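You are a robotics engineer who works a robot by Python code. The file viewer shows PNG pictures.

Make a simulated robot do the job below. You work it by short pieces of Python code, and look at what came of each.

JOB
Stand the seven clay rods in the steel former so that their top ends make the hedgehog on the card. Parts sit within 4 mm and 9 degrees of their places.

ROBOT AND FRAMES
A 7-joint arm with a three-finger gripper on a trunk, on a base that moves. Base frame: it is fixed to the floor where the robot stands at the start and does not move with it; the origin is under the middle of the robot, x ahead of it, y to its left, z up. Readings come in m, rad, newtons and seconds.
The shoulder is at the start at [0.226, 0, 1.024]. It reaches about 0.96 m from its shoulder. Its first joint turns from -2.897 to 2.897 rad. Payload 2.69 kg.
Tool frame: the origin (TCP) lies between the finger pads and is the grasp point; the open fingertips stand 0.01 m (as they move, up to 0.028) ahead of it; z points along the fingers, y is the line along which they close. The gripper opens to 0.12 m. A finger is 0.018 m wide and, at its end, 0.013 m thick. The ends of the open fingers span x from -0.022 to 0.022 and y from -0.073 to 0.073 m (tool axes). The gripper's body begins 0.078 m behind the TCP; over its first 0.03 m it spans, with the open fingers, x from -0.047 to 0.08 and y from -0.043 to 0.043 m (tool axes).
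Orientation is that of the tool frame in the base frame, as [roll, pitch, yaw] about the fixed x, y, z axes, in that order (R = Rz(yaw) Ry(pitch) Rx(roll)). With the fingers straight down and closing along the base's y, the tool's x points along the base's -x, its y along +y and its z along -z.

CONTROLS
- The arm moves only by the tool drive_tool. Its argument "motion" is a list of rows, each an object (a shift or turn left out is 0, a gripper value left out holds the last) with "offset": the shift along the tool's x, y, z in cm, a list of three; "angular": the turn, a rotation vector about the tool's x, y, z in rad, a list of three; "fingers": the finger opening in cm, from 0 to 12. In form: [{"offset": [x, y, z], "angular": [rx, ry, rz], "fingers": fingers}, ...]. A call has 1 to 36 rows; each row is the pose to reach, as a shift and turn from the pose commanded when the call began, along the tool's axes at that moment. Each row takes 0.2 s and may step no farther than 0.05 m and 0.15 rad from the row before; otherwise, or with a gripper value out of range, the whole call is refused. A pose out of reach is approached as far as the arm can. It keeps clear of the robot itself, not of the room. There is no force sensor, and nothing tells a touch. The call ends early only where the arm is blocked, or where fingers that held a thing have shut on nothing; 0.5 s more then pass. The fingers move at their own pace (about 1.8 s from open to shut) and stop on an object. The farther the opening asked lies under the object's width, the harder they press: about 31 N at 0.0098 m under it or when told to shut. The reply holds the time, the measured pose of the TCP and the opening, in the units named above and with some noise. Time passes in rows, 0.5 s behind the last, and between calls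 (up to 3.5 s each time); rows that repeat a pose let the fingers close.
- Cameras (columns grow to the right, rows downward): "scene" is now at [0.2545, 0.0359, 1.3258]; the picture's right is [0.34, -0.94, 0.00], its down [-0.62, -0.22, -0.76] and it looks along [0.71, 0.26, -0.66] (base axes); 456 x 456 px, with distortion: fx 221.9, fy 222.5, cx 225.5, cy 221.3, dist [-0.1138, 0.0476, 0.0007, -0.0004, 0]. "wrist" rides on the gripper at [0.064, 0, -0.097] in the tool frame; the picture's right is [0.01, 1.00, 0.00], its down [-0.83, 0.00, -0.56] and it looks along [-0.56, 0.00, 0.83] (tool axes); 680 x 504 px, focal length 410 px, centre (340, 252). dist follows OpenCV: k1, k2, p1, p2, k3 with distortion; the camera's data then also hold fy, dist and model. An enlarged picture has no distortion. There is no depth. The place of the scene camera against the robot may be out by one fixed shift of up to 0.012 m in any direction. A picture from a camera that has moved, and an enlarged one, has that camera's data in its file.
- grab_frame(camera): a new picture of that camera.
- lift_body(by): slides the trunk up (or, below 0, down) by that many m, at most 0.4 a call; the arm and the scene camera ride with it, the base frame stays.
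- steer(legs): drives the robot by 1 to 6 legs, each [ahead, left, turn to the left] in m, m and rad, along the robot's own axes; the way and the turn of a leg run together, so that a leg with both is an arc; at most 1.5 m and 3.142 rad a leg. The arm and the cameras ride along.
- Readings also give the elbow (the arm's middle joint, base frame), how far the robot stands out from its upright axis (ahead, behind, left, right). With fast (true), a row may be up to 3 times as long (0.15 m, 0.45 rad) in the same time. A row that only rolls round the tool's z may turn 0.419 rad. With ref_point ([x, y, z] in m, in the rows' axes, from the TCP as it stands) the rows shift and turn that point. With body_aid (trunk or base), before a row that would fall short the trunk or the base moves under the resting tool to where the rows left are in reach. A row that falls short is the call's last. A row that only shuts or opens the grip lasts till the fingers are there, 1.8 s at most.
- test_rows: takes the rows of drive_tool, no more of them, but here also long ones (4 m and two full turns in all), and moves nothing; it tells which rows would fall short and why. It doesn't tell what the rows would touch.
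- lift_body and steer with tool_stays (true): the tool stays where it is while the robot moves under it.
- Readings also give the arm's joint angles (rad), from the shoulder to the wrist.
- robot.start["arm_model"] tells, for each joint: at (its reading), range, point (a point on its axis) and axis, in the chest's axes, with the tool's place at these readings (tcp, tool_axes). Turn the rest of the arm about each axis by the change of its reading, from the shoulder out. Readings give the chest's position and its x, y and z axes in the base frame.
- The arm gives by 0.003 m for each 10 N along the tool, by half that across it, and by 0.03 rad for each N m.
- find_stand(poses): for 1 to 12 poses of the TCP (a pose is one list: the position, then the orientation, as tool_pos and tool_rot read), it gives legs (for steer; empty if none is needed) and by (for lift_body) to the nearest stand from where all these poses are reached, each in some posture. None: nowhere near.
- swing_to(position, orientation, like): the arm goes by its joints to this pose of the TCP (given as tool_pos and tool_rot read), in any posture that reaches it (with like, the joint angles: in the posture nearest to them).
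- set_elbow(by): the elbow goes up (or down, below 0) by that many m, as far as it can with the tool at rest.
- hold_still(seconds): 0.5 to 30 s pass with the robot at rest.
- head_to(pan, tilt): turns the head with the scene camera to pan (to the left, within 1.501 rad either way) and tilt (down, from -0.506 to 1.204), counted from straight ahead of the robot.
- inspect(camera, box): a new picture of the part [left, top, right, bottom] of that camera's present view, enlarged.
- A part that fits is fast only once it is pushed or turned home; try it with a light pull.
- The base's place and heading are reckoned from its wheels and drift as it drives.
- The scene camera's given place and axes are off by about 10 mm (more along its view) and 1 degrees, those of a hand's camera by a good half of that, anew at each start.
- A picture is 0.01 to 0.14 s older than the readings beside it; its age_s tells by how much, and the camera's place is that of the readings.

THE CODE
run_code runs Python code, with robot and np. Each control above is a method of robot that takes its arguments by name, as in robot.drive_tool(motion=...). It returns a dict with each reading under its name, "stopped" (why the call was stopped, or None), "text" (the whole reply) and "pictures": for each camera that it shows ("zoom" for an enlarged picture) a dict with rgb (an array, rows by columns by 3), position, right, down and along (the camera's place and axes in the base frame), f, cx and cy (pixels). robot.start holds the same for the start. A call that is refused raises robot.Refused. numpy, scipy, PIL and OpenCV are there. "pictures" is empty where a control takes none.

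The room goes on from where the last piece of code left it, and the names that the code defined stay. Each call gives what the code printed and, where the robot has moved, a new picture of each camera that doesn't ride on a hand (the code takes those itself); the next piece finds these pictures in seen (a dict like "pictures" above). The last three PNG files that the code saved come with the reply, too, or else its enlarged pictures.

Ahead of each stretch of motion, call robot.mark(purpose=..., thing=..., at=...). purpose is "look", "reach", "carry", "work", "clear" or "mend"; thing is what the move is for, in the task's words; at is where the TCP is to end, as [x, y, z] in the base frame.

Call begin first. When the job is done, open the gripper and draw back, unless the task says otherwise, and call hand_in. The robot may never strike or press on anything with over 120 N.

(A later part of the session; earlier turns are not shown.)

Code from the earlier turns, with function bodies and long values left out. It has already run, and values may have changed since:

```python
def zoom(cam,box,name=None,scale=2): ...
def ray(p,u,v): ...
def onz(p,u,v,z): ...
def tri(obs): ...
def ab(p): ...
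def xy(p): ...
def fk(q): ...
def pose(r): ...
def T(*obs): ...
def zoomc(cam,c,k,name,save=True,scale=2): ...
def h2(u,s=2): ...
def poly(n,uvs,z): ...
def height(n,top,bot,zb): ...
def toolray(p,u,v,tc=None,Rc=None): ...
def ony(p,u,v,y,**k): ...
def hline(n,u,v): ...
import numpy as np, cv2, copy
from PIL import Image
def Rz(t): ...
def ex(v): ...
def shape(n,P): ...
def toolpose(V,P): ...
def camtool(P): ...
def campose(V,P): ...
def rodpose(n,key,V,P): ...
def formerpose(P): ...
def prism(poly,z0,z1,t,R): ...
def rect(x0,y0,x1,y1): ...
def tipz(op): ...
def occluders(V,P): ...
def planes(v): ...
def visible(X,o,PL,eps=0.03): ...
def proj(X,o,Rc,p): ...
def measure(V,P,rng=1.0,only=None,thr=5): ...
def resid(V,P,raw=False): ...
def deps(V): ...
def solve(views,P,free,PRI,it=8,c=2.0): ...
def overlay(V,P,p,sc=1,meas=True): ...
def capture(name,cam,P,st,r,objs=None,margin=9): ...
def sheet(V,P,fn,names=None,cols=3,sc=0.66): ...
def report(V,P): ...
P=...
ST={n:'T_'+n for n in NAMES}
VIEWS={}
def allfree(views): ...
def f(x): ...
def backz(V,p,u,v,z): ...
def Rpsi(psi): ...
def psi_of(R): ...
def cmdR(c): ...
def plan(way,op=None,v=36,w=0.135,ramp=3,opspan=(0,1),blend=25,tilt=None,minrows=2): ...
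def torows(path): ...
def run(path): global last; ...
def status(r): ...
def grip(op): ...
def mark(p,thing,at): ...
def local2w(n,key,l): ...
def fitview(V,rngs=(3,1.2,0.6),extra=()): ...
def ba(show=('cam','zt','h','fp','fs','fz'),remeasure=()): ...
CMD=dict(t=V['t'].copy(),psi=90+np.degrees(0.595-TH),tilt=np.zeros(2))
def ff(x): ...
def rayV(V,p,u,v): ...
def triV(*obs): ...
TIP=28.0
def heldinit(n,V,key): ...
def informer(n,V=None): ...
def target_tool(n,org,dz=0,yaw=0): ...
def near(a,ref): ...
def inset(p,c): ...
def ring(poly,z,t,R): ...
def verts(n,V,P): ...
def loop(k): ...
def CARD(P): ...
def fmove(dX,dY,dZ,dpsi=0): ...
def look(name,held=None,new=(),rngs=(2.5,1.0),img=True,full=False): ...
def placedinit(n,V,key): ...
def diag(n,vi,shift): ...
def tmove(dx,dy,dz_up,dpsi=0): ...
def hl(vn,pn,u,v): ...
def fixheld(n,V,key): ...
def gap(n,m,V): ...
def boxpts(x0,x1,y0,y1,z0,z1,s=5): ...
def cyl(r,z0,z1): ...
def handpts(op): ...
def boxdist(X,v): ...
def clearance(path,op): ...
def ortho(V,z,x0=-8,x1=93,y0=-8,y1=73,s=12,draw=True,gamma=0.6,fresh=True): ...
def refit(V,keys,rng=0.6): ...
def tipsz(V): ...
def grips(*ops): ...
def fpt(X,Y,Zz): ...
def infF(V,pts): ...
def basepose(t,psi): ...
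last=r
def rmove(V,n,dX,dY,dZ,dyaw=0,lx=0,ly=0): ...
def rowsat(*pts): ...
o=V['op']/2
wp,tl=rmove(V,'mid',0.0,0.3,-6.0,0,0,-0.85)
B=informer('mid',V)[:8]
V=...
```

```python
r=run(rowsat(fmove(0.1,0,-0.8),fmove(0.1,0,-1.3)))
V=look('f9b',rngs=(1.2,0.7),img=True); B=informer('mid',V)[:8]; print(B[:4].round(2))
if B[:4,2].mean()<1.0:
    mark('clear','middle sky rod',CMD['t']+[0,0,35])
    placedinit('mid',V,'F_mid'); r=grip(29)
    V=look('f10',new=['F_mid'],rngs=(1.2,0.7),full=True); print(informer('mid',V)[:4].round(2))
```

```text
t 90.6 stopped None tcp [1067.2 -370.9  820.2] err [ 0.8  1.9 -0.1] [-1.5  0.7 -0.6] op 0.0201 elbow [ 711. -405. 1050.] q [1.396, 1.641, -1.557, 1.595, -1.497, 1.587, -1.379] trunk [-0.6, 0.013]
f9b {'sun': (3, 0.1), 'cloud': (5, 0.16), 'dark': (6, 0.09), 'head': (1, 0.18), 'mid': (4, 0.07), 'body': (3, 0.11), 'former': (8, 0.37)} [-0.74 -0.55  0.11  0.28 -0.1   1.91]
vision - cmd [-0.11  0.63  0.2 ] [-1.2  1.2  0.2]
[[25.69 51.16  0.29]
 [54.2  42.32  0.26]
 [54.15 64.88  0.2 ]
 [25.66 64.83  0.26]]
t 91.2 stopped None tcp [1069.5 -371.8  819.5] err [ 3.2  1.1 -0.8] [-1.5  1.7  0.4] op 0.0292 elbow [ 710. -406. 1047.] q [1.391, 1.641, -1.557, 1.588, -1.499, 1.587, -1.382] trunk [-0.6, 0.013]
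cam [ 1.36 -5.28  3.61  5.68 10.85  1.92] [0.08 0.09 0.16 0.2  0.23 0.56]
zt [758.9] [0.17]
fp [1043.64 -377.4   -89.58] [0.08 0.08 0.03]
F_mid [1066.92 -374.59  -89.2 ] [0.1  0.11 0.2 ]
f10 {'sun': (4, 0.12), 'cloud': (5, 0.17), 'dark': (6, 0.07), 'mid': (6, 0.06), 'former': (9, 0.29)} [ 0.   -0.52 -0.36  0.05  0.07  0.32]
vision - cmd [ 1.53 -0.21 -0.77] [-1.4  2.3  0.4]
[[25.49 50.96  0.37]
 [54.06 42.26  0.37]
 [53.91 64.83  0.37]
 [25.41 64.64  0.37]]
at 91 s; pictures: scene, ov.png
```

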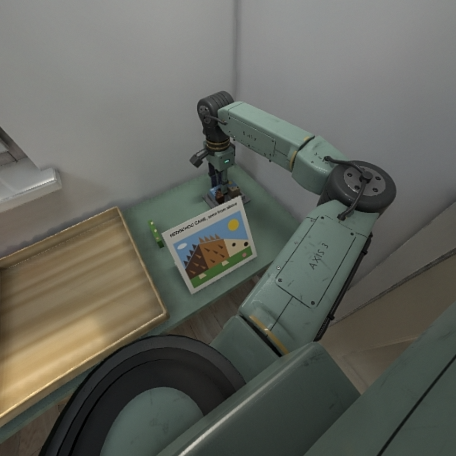

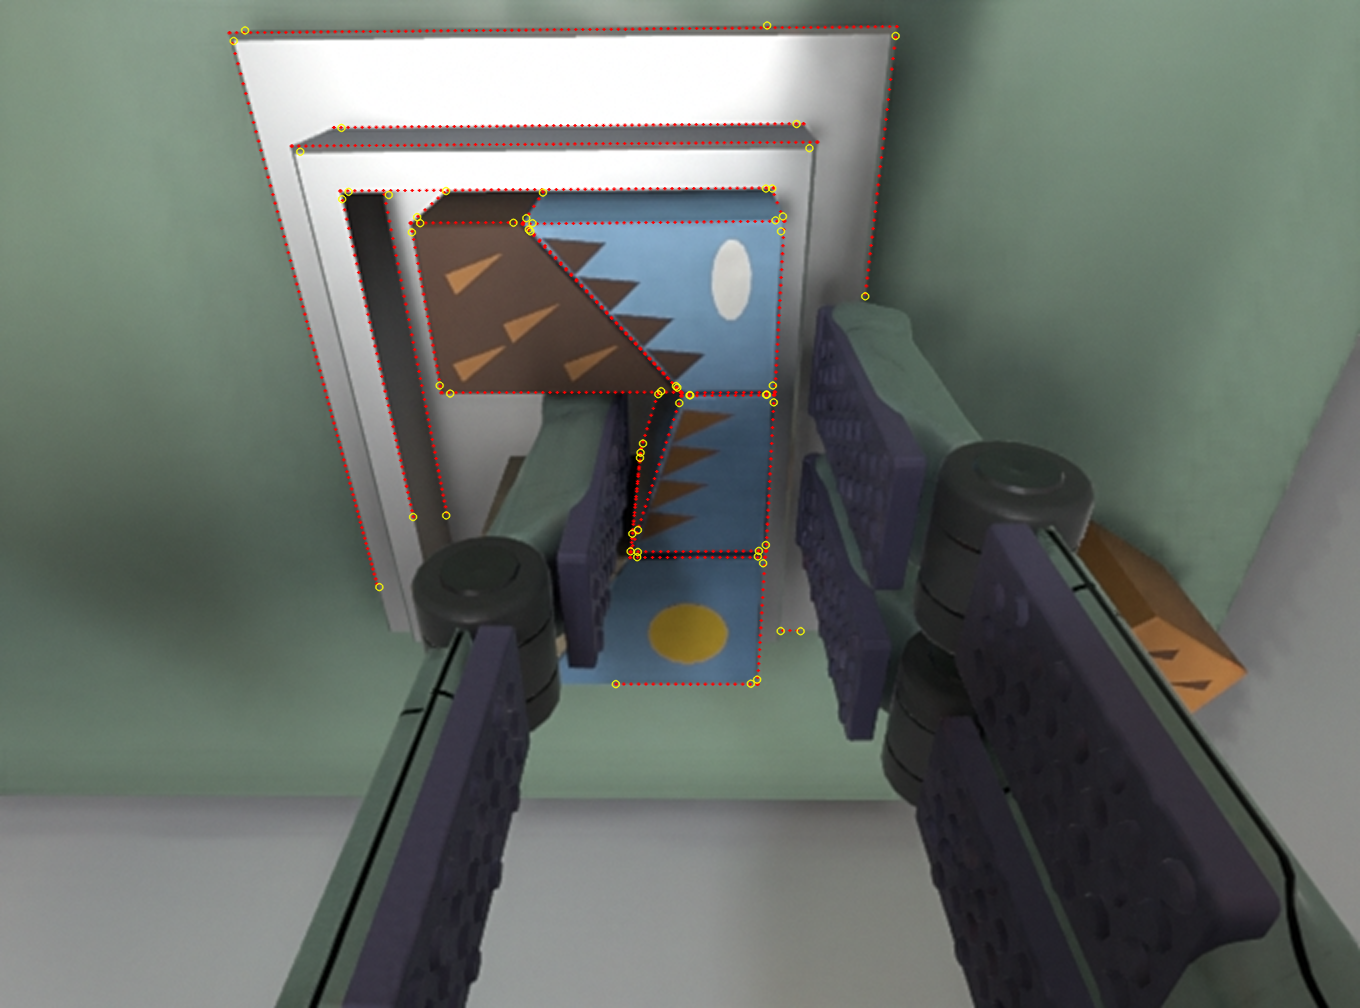

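```python
G=local2w('grass','T_grass',[39.5,6.77]); gz=G[2]+TIP-11; ps=P['T_grass'][2]-90; print(G,ps,CMD)
c=CMD['t']
path=plan([(c[0],c[1],c[2]+46,CMD['psi']),(G[0],G[1],gz+56,ps),(G[0],G[1],gz+20,ps)],v=28,ramp=2.5,blend=20,tilt=[0,0]); cl=clearance(path,29); print(len(path),cl)
tx=robot.test_rows(motion=torows(path))['text']; print(tx)
if tx.startswith('every') and cl['card'][0]>18:
    mark('reach','grass rod',[G[0],G[1],gz])
    r=run(path)
    V=look('g0',full=True); t,R=toolpose(V,P); print(((verts('grass',V,P)[4:8]-t)@R).round(2)); print(P['S_grass'],P['T_grass'])
```

```text
[1035.7868 -127.0983  794.5919] 87.45391349094132 {'t': array([1066.3296, -372.8175,  820.282 ]), 'psi': np.float64(-0.34732510909824477), 'tilt': array([0.1996, 0.0514])}
16 {'card': (27.1, 'cam', 15), 'back': (78.5, 'wrist2', 0), 'right': (89.4, 'wrist2', 0)}
every row is in reach
t 94.9 stopped None tcp [1035.1 -125.7  829.9] err [-0.7  1.4 -1.7] [-4.9 -5.8 -0.8] op 0.0292 elbow [ 776. -378. 1043.] q [1.19, 1.623, -1.484, 2.079, -1.491, 1.621, -2.222] trunk [-0.6, 0.013]
cam [ 1.35 -5.3   3.62  5.69 10.85  1.78] [0.08 0.09 0.16 0.2  0.23 0.54]
zt [758.9] [0.17]
fp [1043.64 -377.39  -89.57] [0.08 0.08 0.03]
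g0 {'grass': (7, 0.06)} [ 0.33  0.1   0.4  -0.02 -0.06  0.02]
vision - cmd [-1.47  1.1  -1.12] [-4.3 -5.9  0.7]
[[-40.76   5.83  36.11]
 [ 42.6    5.9   35.6 ]
 [ 42.61  -7.61  35.66]
 [-40.75  -7.74  36.17]]
[83.364  13.5753 13.5094] [1033.5669 -127.0179  177.4473]
at 95 s; pictures: scene, ov.png
```

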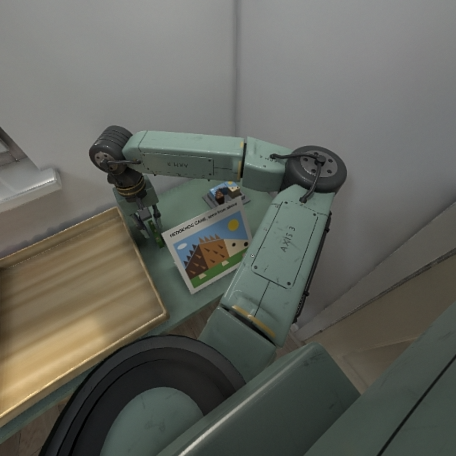

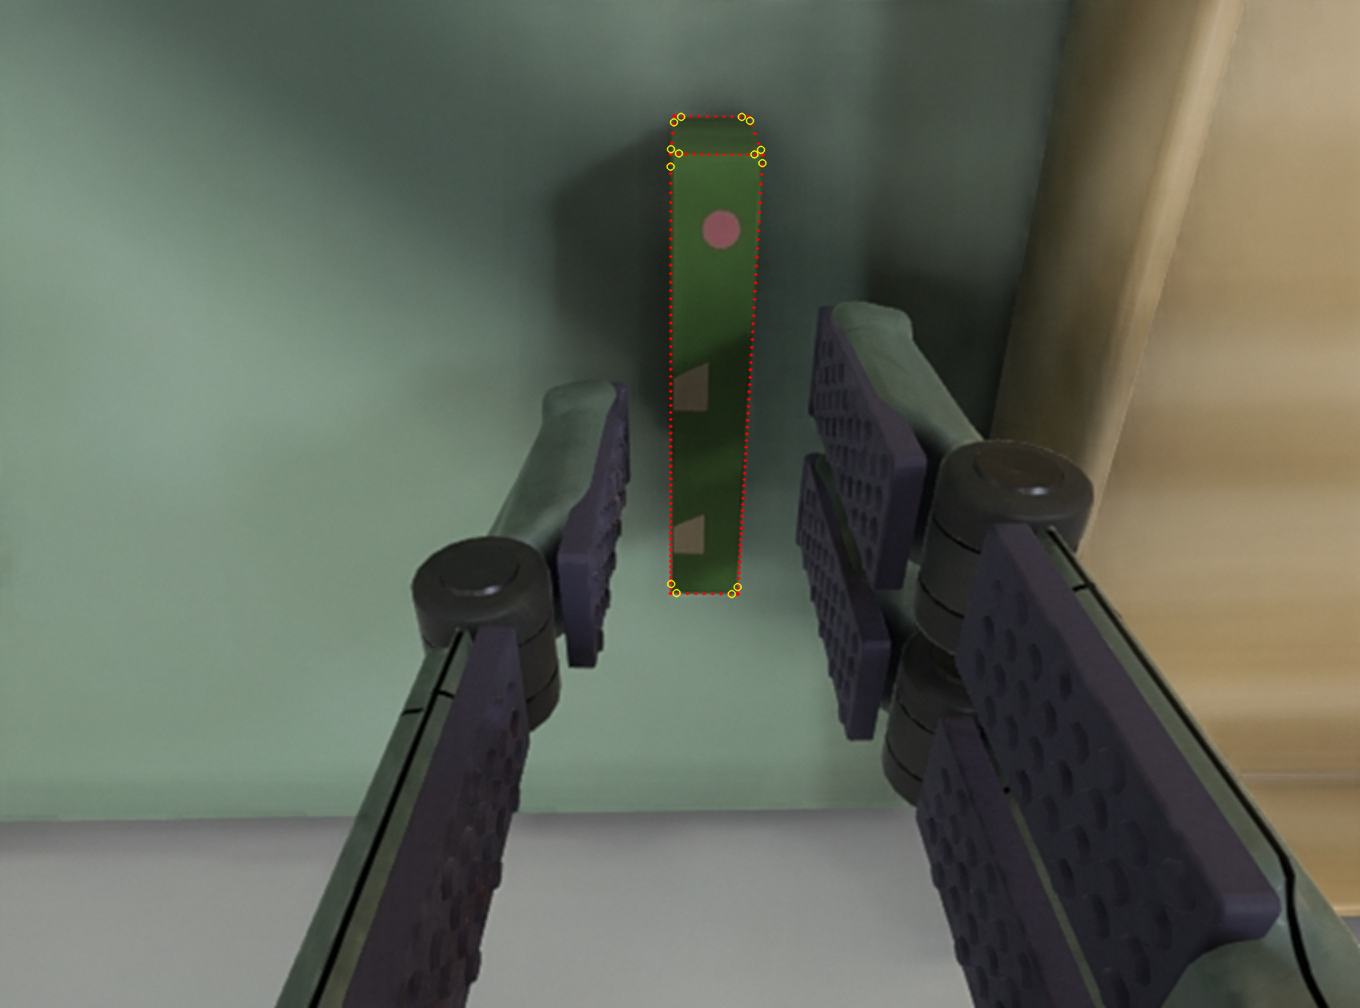

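```python
CMD['tilt']=np.array([-0.17,-0.12])
r=run(plan([tmove(-1.2,-0.7,-19.2)],v=12,ramp=2,tilt=[0,0]))
V=look('g1',img=True); t,R=toolpose(V,P); B=(verts('grass',V,P)[4:8]-t)@R; print(B.round(2))
if abs(B[:,1].mean())<1.5 and 14.5<B[0,2]<20 and -41.5<B[0,0]<-37.5:
    heldinit('grass',V,'H_grass0'); print(P['H_grass0'].round(2))
    r=grip(9.0)
    V=look('g2',held='grass'); fixheld('grass',V,'H_grass0')
```

```text
t 95.9 stopped None tcp [1038.  -125.9  811.5] err [ 1.   1.9 -0.9] [-0.4  5.   3.2] op 0.0292 elbow [ 782. -377. 1036.] q [1.183, 1.6, -1.524, 2.066, -1.52, 1.6, -2.231] trunk [-0.6, 0.013]
g1 {'grass': (7, 0.06)} [ 0.26 -0.23 -0.21 -0.05  0.04 -0.23]
vision - cmd [ 0.16  1.64 -0.91] [0.5 4.8 2.9]
[[-38.27   5.68  16.71]
 [ 45.09   5.93  17.11]
 [ 45.13  -7.57  17.11]
 [-38.23  -7.89  16.71]]
[ -3.43  -0.96 -16.91 179.83  -0.01  -0.27]
t 96.7 stopped None tcp [1038.  -125.9  811.5] err [ 1.1  2.  -0.9] [-0.4  5.   3.2] op 0.0137 elbow [ 782. -377. 1036.] q [1.183, 1.599, -1.524, 2.066, -1.52, 1.6, -2.231] trunk [-0.6, 0.013]
H_grass9 [ -3.65   0.24 -16.63 180.11  -1.03  -0.44] [0.12 0.1  0.25 0.16 0.33 0.28]
g2 {'grass': (6, 0.09)} [-0.  0.  0. -0. -0. -0.]
vision - cmd [-0.06  1.93 -0.69] [0.6 4.6 3.1]
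H_grass0 [ -3.56   0.26 -16.8  180.1   -0.93  -0.48] [0.1  0.1  0.15 0.16 0.3  0.2 ]
g2 {'grass': (6, 0.11)} [ 0.  0.  0. -0.  0. -0.]
at 97 s; pictures: scene, ov.png
```

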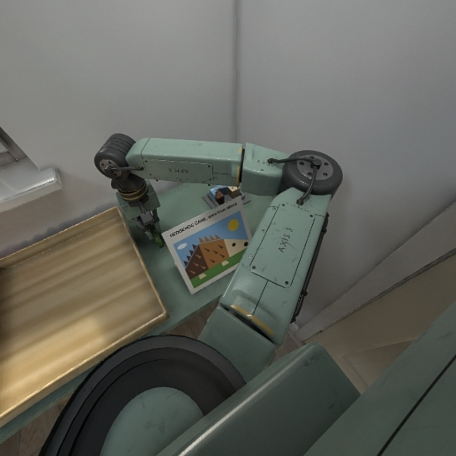

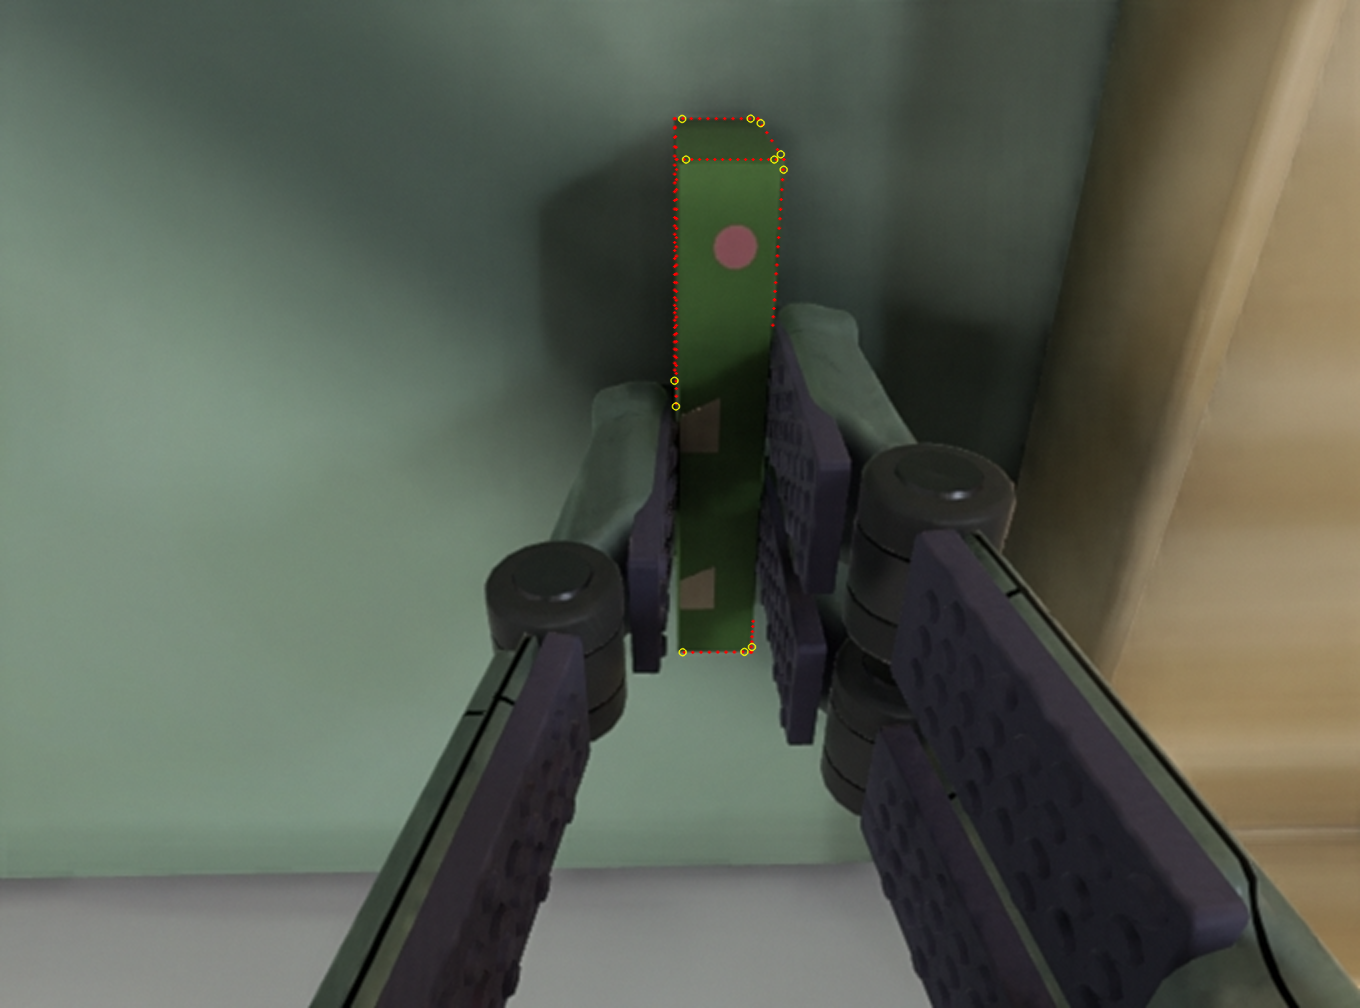

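```python
t,R=target_tool('grass',[(P['fs'][0]-P['S_grass'][0])/2,0.0],dz=42); ps=near(psi_of(R),-180); print(t,ps)
c=CMD['t']; p0=CMD['psi']
path=plan([(c[0],c[1],c[2]+18,p0-2),(c[0]+2,c[1]-40,c[2]+68,p0-55),(t[0],t[1],t[2]+20,ps+8),(*t,ps)],v=24,w=0.148,blend=18,ramp=2.2); cl=clearance(path,14); print(len(path),cl)
if len(path)<=36:
  tx=robot.test_rows(motion=torows(path))['text']; print(tx)
  if tx.startswith('every') and cl['card'][0]>18:
    mark('carry','grass rod',t+[1,0,-42])
    r=run(path); print([l for l in r['text'].split('\n') if 'reach' in l])
    V=look('g3',held='grass',rngs=(3,1.2,0.7),full=True); print(informer('grass',V)[:8].round(2),P['odo1'])
```

```text
[1018.5611 -373.8747  860.9591] -179.6759999924347
34 {'card': (27.2, 'cam', 1), 'back': (91.2, 'cam', 19), 'right': (64.5, 'cam', 32)}
every row is in reach
t 103.9 stopped None tcp [1019.9 -373.3  861.2] err [1.4 0.6 0.2] [ 1.  -5.6  4.3] op 0.0137 elbow [ 660. -399. 1130.] q [1.531, 1.883, -1.649, 1.738, -1.274, 1.442, 1.723] trunk [-0.6, 0.013]
[]
cam [ 1.33 -5.35  3.66  5.7  10.89  1.72] [0.07 0.08 0.14 0.2  0.23 0.52]
zt [758.85] [0.15]
fp [1043.63 -377.37  -89.57] [0.08 0.08 0.03]
H_grass10 [ -3.34   0.27 -16.61 180.11  -1.24   0.07] [0.14 0.12 0.29 0.17 0.34 0.29]
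g3 {'sun': (5, 0.11), 'cloud': (5, 0.21), 'dark': (4, 0.2), 'head': (5, 0.1), 'mid': (6, 0.06), 'body': (5, 0.03), 'grass': (6, 0.08), 'former': (8, 0.22)} [ 0.38  0.13  0.15 -0.19 -0.51  1.91]
vision - cmd [ 0.73  0.52 -0.12] [ 2.  -5.3  5. ]
[[-0.23  1.84 41.89]
 [83.16  2.26 41.84]
 [83.1  15.81 42.21]
 [-0.3  15.41 42.26]
 [-0.2   0.88 77.2 ]
 [83.19  1.31 77.15]
 [83.12 14.86 77.52]
 [-0.27 14.46 77.57]] [-1.3061 -0.7555 -0.0168  1.2669]
at 104 s; pictures: scene, ov.png
```

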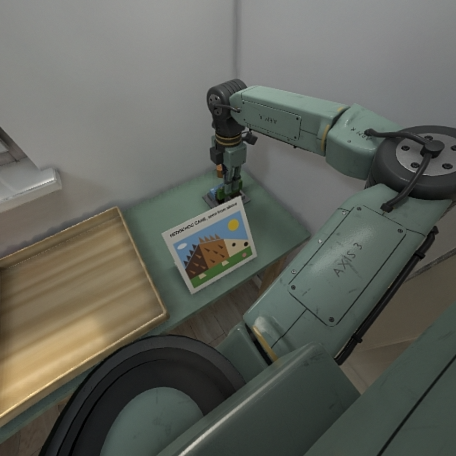

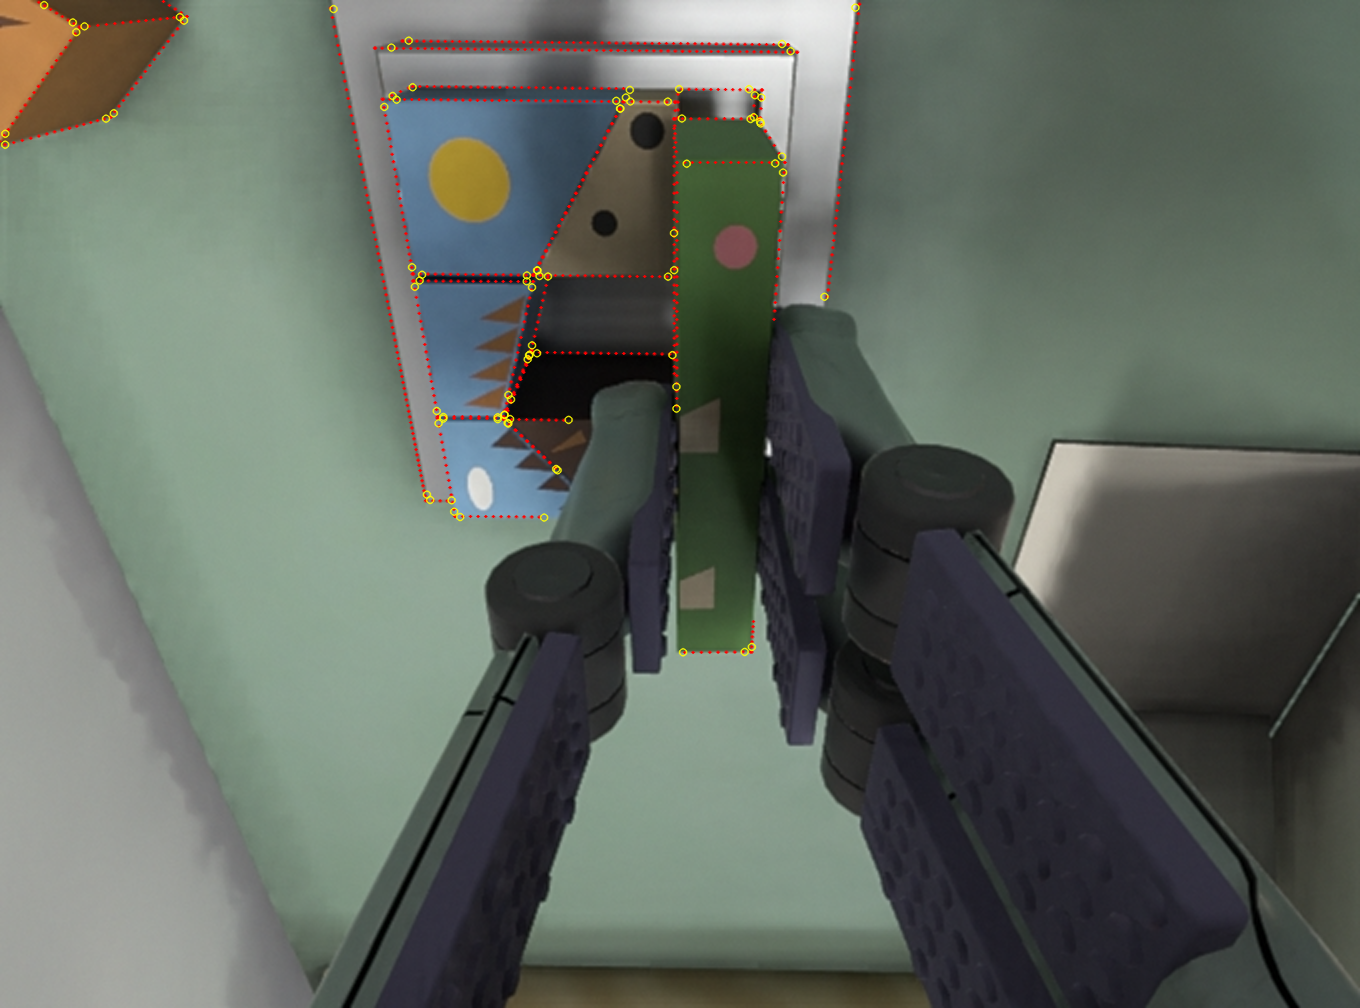

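```python
p=zoomc('wrist',(362,70),6,'g3e',save=False)
Image.fromarray(overlay(V,P,p,2,meas=True)).save('ov.png')
for m,r_ in zip(V['M'],resid(V,P,True)):
    if m[0] in('grass','former'): print(m[:3],round(m[4],2),r_.round(2))
for nm in ('g1','g2'):
  for m,r_ in zip(VIEWS[nm]['M'],resid(VIEWS[nm],P,True)): print(nm,m[:3],round(m[4],2),r_.round(2))
print(P['H_grass0'],P['rc'],P['S_grass'],P['fs'])
```

```text
('grass', 1, 2) 0.2 [-0.03  0.04]
('grass', 4, 5) 0.17 [ 0.02 -0.16]
('grass', 5, 6) 0.21 [-0.12 -0.14]
('grass', 6, 7) 0.23 [0.05 0.04]
('grass', 7, 4) 0.11 [-0.02  0.01]
('grass', 1, 5) 0.09 [ 0.02 -0.1 ]
('former', 0, 1) 0.19 [0.06 0.05]
('former', 4, 5) 0.17 [ 0.   -0.04]
('former', 5, 6) 0.1 [0.11 0.  ]
('former', 9, 10) 0.11 [0.11 0.06]
('former', 13, 14) 0.33 [0.15 0.11]
('former', 24, 25) 0.26 [0.15 0.18]
('former', 22, 23) 0.28 [-0.58 -0.47]
('former', 23, 20) 0.22 [-0.22 -0.2 ]
g1 ('grass', 1, 2) 0.2 [-0.03 -0.04]
g1 ('grass', 4, 5) 0.17 [ 0.05 -0.02]
g1 ('grass', 5, 6) 0.21 [0.05 0.03]
g1 ('grass', 6, 7) 0.18 [ 0.07 -0.15]
g1 ('grass', 7, 4) 0.11 [0.   0.02]
g1 ('grass', 1, 5) 0.09 [-0.01 -0.03]
g1 ('grass', 2, 6) 0.09 [-0.02  0.05]
g2 ('grass', 1, 2) 0.2 [0.08 0.02]
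g2 ('grass', 4, 5) 0.17 [0.07 0.06]
g2 ('grass', 5, 6) 0.21 [0.04 0.03]
g2 ('grass', 6, 7) 0.22 [0.29 0.06]
g2 ('grass', 7, 4) 0.11 [0.02 0.01]
g2 ('grass', 1, 5) 0.09 [ 0.03 -0.04]
[ -3.5381   0.2111 -16.8316 180.114   -0.9602  -0.4499] [0.3762] [83.3943 13.579  13.5557] [84.6817 64.7083  6.1045]
at 104 s; pictures: ov.png
```

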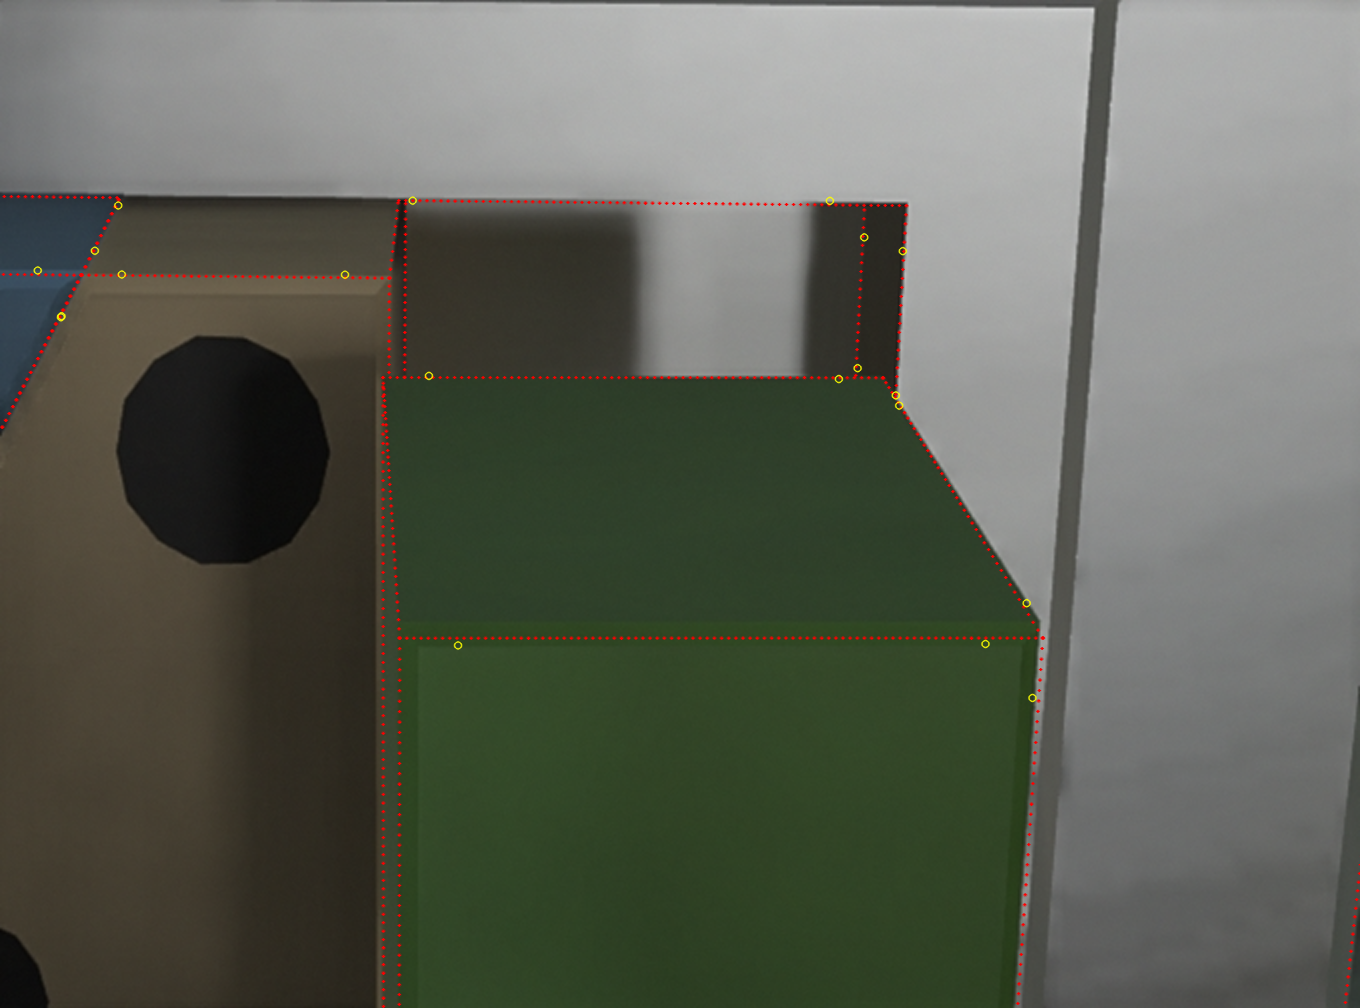

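```python
def manual(V,n,i,j,p,uvs,sg=0.07,sc=2):
    o,Rc=campose(V,P); z=((verts(n,V,P)[[i,j]]-o)@Rc)[:,2].mean(); q=np.array(uvs)/sc
    V['M'].append((n,i,j,np.c_[(q[:,0]-p['cx'])/p['f'],(q[:,1]-p['cy'])/p['f'],[1,1]]*z,sg,-1))
V['M']=[m for m in V['M'] if m[:3]!=('grass',5,6)]
manual(V,'grass',5,6,p,[(400,621.5),(1038,621.5)]); manual(V,'grass',2,3,p,[(384,400),(383,1000)]); manual(V,'grass',1,2,p,[(390,376.5),(880,378)])
manual(V,'grass',6,7,p,[(400,640),(400,1000)]); manual(V,'grass',4,5,p,[(1039,630),(1013,1000)])
VIEWS['g2']['st']['grass']='H_grass0'; V['st']['grass']='H_grass0'; ST['grass']='H_grass0'
ba(show=('H_grass0','S_grass','fs')); report(V,P); print(informer('grass',V)[:8].round(2))
for n in ('dark','head','mid'): print(n,informer(n,V)[:4,:2].round(2).tolist())
```

```text
H_grass0 [ -3.56   0.23 -16.8  180.08  -1.2   -0.41] [0.08 0.09 0.14 0.09 0.08 0.09]
S_grass [83.42 13.58 13.53] [0.08 0.07 0.04]
fs [84.68 64.71  6.1 ] [0.05 0.04 0.01]
g3 {'sun': (5, 0.11), 'cloud': (5, 0.21), 'dark': (4, 0.2), 'head': (5, 0.1), 'mid': (6, 0.06), 'body': (5, 0.03), 'grass': (10, 0.02), 'former': (8, 0.22)} [ 0.38  0.12  0.15 -0.19 -0.51  1.92]
[[-0.32  1.88 42.08]
 [83.09  2.28 41.33]
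 [83.03 15.8  41.68]
 [-0.38 15.46 42.44]
 [ 0.    0.95 77.39]
 [83.41  1.35 76.64]
 [83.35 14.87 76.99]
 [-0.06 14.53 77.75]]
dark [[0.35, 15.54], [24.81, 15.5], [24.87, 50.91], [0.37, 30.38]]
head [[55.18, 15.75], [84.71, 15.75], [84.71, 24.37], [55.19, 42.19]]
mid [[25.43, 50.98], [53.98, 42.27], [53.85, 64.82], [25.35, 64.66]]
at 104 s; pictures: none, as the robot has not moved
```

```python
def chain(*segs):
    """segs: (waypoint-function, kwargs); each is planned from the end of the one before"""
    sav=copy.deepcopy(CMD); out=[]
    for f,kw in segs:
        p_=plan(f(),**kw); out+=p_; CMD.update(t=p_[-1]['t'].copy(),psi=p_[-1]['psi'],tilt=p_[-1]['tilt'].copy())
    CMD.update(sav); return out
wp,tl=rmove(V,'grass',1.0,-2.8,-3.0,-0.2,-0.45,1.35)
r=run(chain((lambda:[wp],dict(v=2.5,ramp=1.2,tilt=tl)),(lambda:[fmove(0,0,-6),fmove(0,1.7,-12),fmove(0,1.7,-17)],dict(v=4.5,ramp=1.5,blend=2))))
V=look('g4',rngs=(2,0.7),img=True); print(informer('grass',V)[:8].round(2))
```

```text
t 106.0 stopped None tcp [1020.1 -373.9  839. ] err [ 1.4  0.5 -1.9] [-2.   0.1  3.7] op 0.0137 elbow [ 670. -398. 1123.] q [1.504, 1.868, -1.693, 1.733, -1.302, 1.433, 1.738] trunk [-0.6, 0.013]
g4 {'sun': (6, 0.12), 'cloud': (5, 0.09), 'dark': (4, 0.2), 'head': (6, 0.09), 'mid': (6, 0.06), 'body': (4, 0.02), 'grass': (6, 0.03), 'former': (6, 0.56)} [ 0.17  0.03 -0.07  0.1   0.54  0.52]
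vision - cmd [ 0.82  1.03 -1.71] [-1.9  0.5  4.8]
[[ 0.34  0.73 20.2 ]
 [83.75  0.81 20.43]
 [83.74 14.33 20.39]
 [ 0.33 14.31 20.16]
 [ 0.24  0.84 55.53]
 [83.66  0.92 55.75]
 [83.64 14.44 55.71]
 [ 0.23 14.42 55.49]]
at 106 s; pictures: scene, ov.png
```

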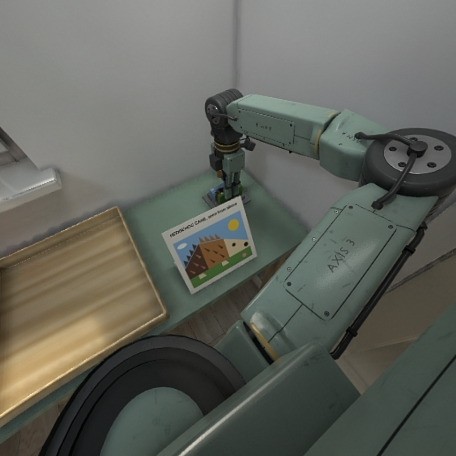

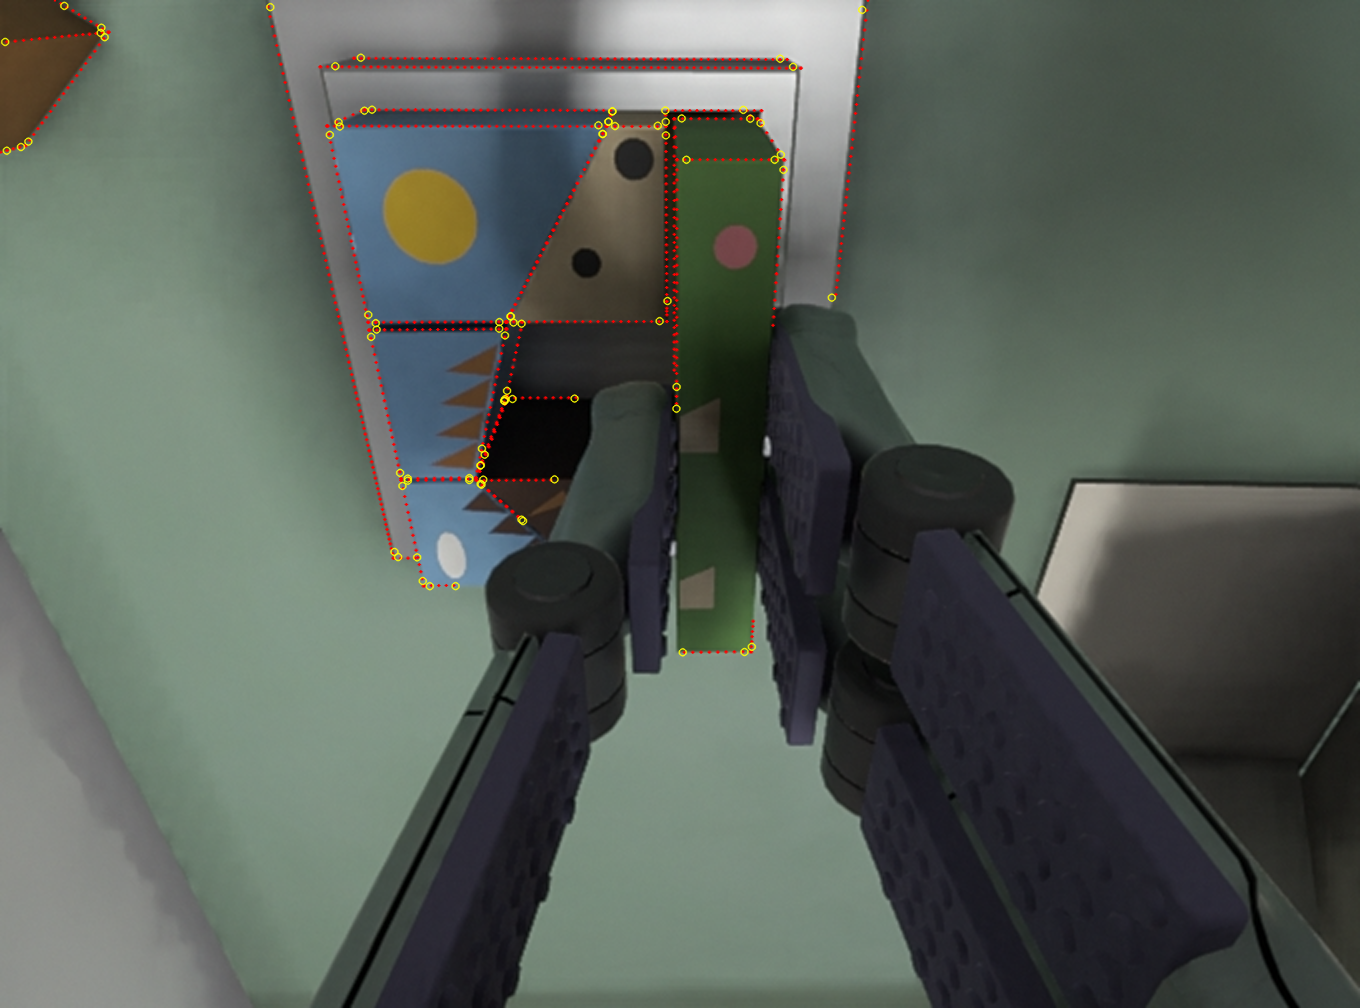

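```python
r=run(rowsat(fmove(0.2,0,-0.7),fmove(0.25,0,-2),fmove(0.25,0,-3.5),fmove(0.25,0,-4.5)))
V=look('g5',rngs=(1.5,0.7),img=True); B=informer('grass',V)[:8]; print(B.round(2))
if B[:4,2].max()<17.2:
    r=run(plan([fmove(0,-0.4,-(B[:4,2].mean()-2.6))],v=4.5,ramp=1.5))
    V=look('g6',rngs=(1.5,0.7),img=True); B=informer('grass',V)[:8]; print(B.round(2))
```

```text
t 106.9 stopped None tcp [1020.  -374.   836.4] err [ 1.3  0.7 -0. ] [-2.   0.1  3.7] op 0.0137 elbow [ 668. -399. 1121.] q [1.504, 1.862, -1.698, 1.735, -1.307, 1.428, 1.74] trunk [-0.6, 0.013]
g5 {'sun': (6, 0.12), 'cloud': (5, 0.08), 'dark': (4, 0.2), 'head': (6, 0.08), 'mid': (6, 0.07), 'body': (3, 0.02), 'grass': (6, 0.25), 'former': (6, 0.55)} [-0.51  0.35 -0.25  0.11  0.35  0.77]
vision - cmd [ 0.65  1.09 -0.83] [-2.6  1.1  4.4]
[[ 0.56  0.54 16.56]
 [83.97  0.59 16.84]
 [83.97 14.11 16.79]
 [ 0.55 14.13 16.51]
 [ 0.44  0.67 51.88]
 [83.85  0.72 52.17]
 [83.85 14.24 52.12]
 [ 0.43 14.25 51.83]]
t 108.3 stopped None tcp [1020.5 -373.2  820.5] err [ 2.2  1.5 -1.9] [-2.   0.1  3.7] op 0.0137 elbow [ 669. -402. 1116.] q [1.501, 1.845, -1.721, 1.742, -1.328, 1.408, 1.747] trunk [-0.6, 0.013]
g6 {'sun': (6, 0.11), 'cloud': (4, 0.07), 'dark': (2, 0.28), 'head': (4, 0.11), 'mid': (6, 0.07), 'body': (3, 0.04), 'grass': (5, 0.03), 'former': (5, 0.6)} [-0.34 -0.07 -0.18 -0.2   0.24  0.42]
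vision - cmd [ 0.57  1.51 -1.31] [-2.4  1.   4.7]
[[ 0.13  0.06  2.02]
 [83.55  0.12  2.28]
 [83.54 13.65  2.23]
 [ 0.12 13.64  1.97]
 [ 0.02  0.19 37.34]
 [83.43  0.25 37.61]
 [83.42 13.78 37.56]
 [ 0.01 13.77 37.29]]
at 108 s; pictures: scene, ov.png
```

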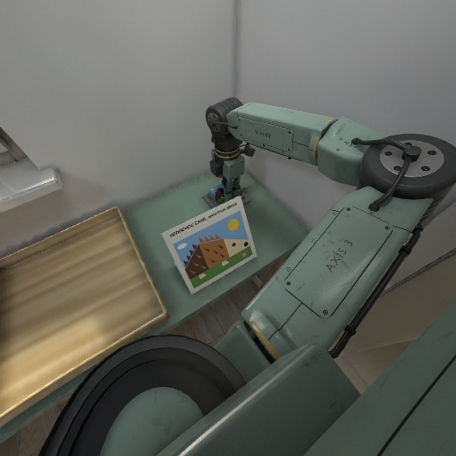

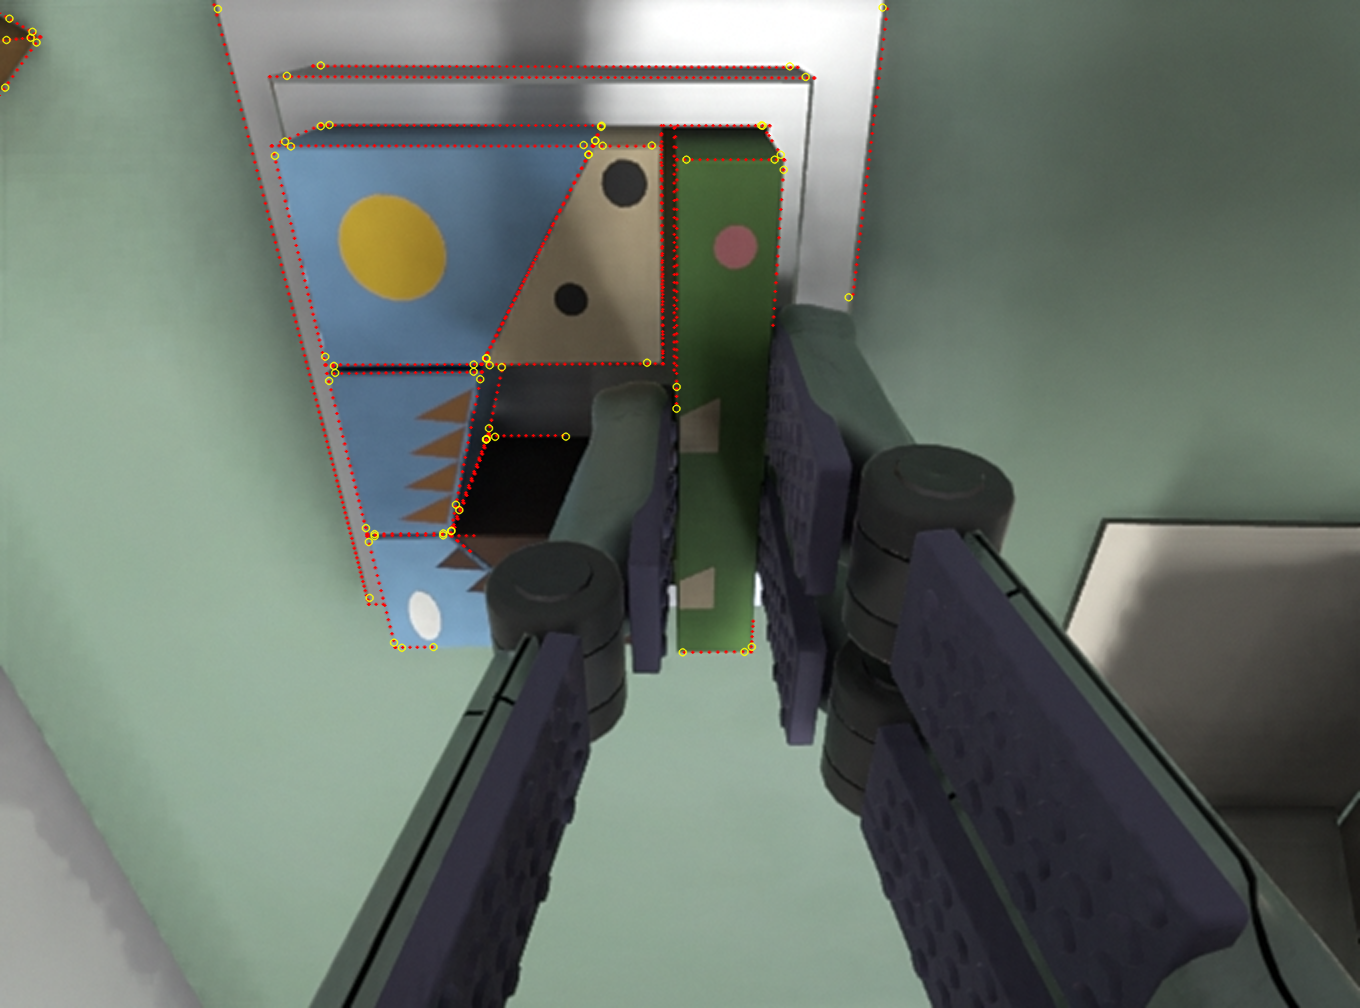

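```python
r=run(rowsat(fmove(0.4,0,-0.9),fmove(0.45,0,-1.7)))
V=look('g7',rngs=(1.2,0.7),img=True); B=informer('grass',V)[:8]; print(B[:4].round(2))
if B[:4,2].mean()<1.1:
    mark('clear','grass rod',CMD['t']+[0,0,35])
    placedinit('grass',V,'F_grass'); r=grip(23)
    V=look('g8',new=['F_grass'],rngs=(1.2,0.7),full=True); print(informer('grass',V)[:4].round(2)); print(P['S_body'],P['T_body'])
Vs=capture('s9','scene',P,ST,last,objs=['former'],margin=20); del VIEWS['s9']
p=zoomc('scene',(228,145),3,'g8s')
```

```text
t 108.9 stopped None tcp [1019.9 -373.2  819.9] err [ 1.6  2.  -0.8] [-1.   1.1  4.7] op 0.0137 elbow [ 671. -400. 1115.] q [1.499, 1.843, -1.724, 1.737, -1.328, 1.407, 1.745] trunk [-0.6, 0.013]
g7 {'sun': (6, 0.11), 'cloud': (4, 0.07), 'dark': (2, 0.26), 'head': (6, 0.12), 'mid': (6, 0.06), 'body': (3, 0.03), 'grass': (4, 0.03), 'former': (5, 0.22)} [ 0.26 -0.09  0.23 -0.22  0.16  0.32]
vision - cmd [ 1.37  1.42 -1.26] [-2.1  1.5  4.8]
[[ 0.66  0.83  0.38]
 [84.08  0.91  0.62]
 [84.06 14.43  0.56]
 [ 0.65 14.41  0.32]]
t 109.7 stopped None tcp [1020.6 -373.6  819.1] err [ 2.2  1.5 -1.6] [-1.   1.1  4.7] op 0.0232 elbow [ 668. -403. 1117.] q [1.501, 1.843, -1.723, 1.742, -1.33, 1.405, 1.747] trunk [-0.6, 0.013]
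cam [ 1.3  -5.33  3.65  5.59 10.9   1.87] [0.07 0.07 0.13 0.19 0.22 0.5 ]
zt [758.82] [0.14]
fp [1043.63 -377.42  -89.58] [0.07 0.08 0.03]
F_grass [1018.71 -377.28  -89.52] [0.14 0.12 0.16]
g8 {'sun': (6, 0.08), 'cloud': (3, 0.05), 'dark': (5, 0.12), 'head': (4, 0.04), 'mid': (6, 0.06), 'body': (2, 0.01), 'grass': (4, 0.09), 'former': (6, 0.52)} [-0.47  0.76  0.45  0.1   0.24 -0.07]
vision - cmd [ 0.69  1.96 -1.25] [-2.   1.   4.4]
[[ 0.32  0.61  0.39]
 [83.76  0.7   0.39]
 [83.74 14.23  0.39]
 [ 0.31 14.2   0.39]]
[28.5508 35.435  26.6274] [1152.9519 -427.4356   57.4181]
at 110 s; pictures: scene, ov.png, g8s.png
```

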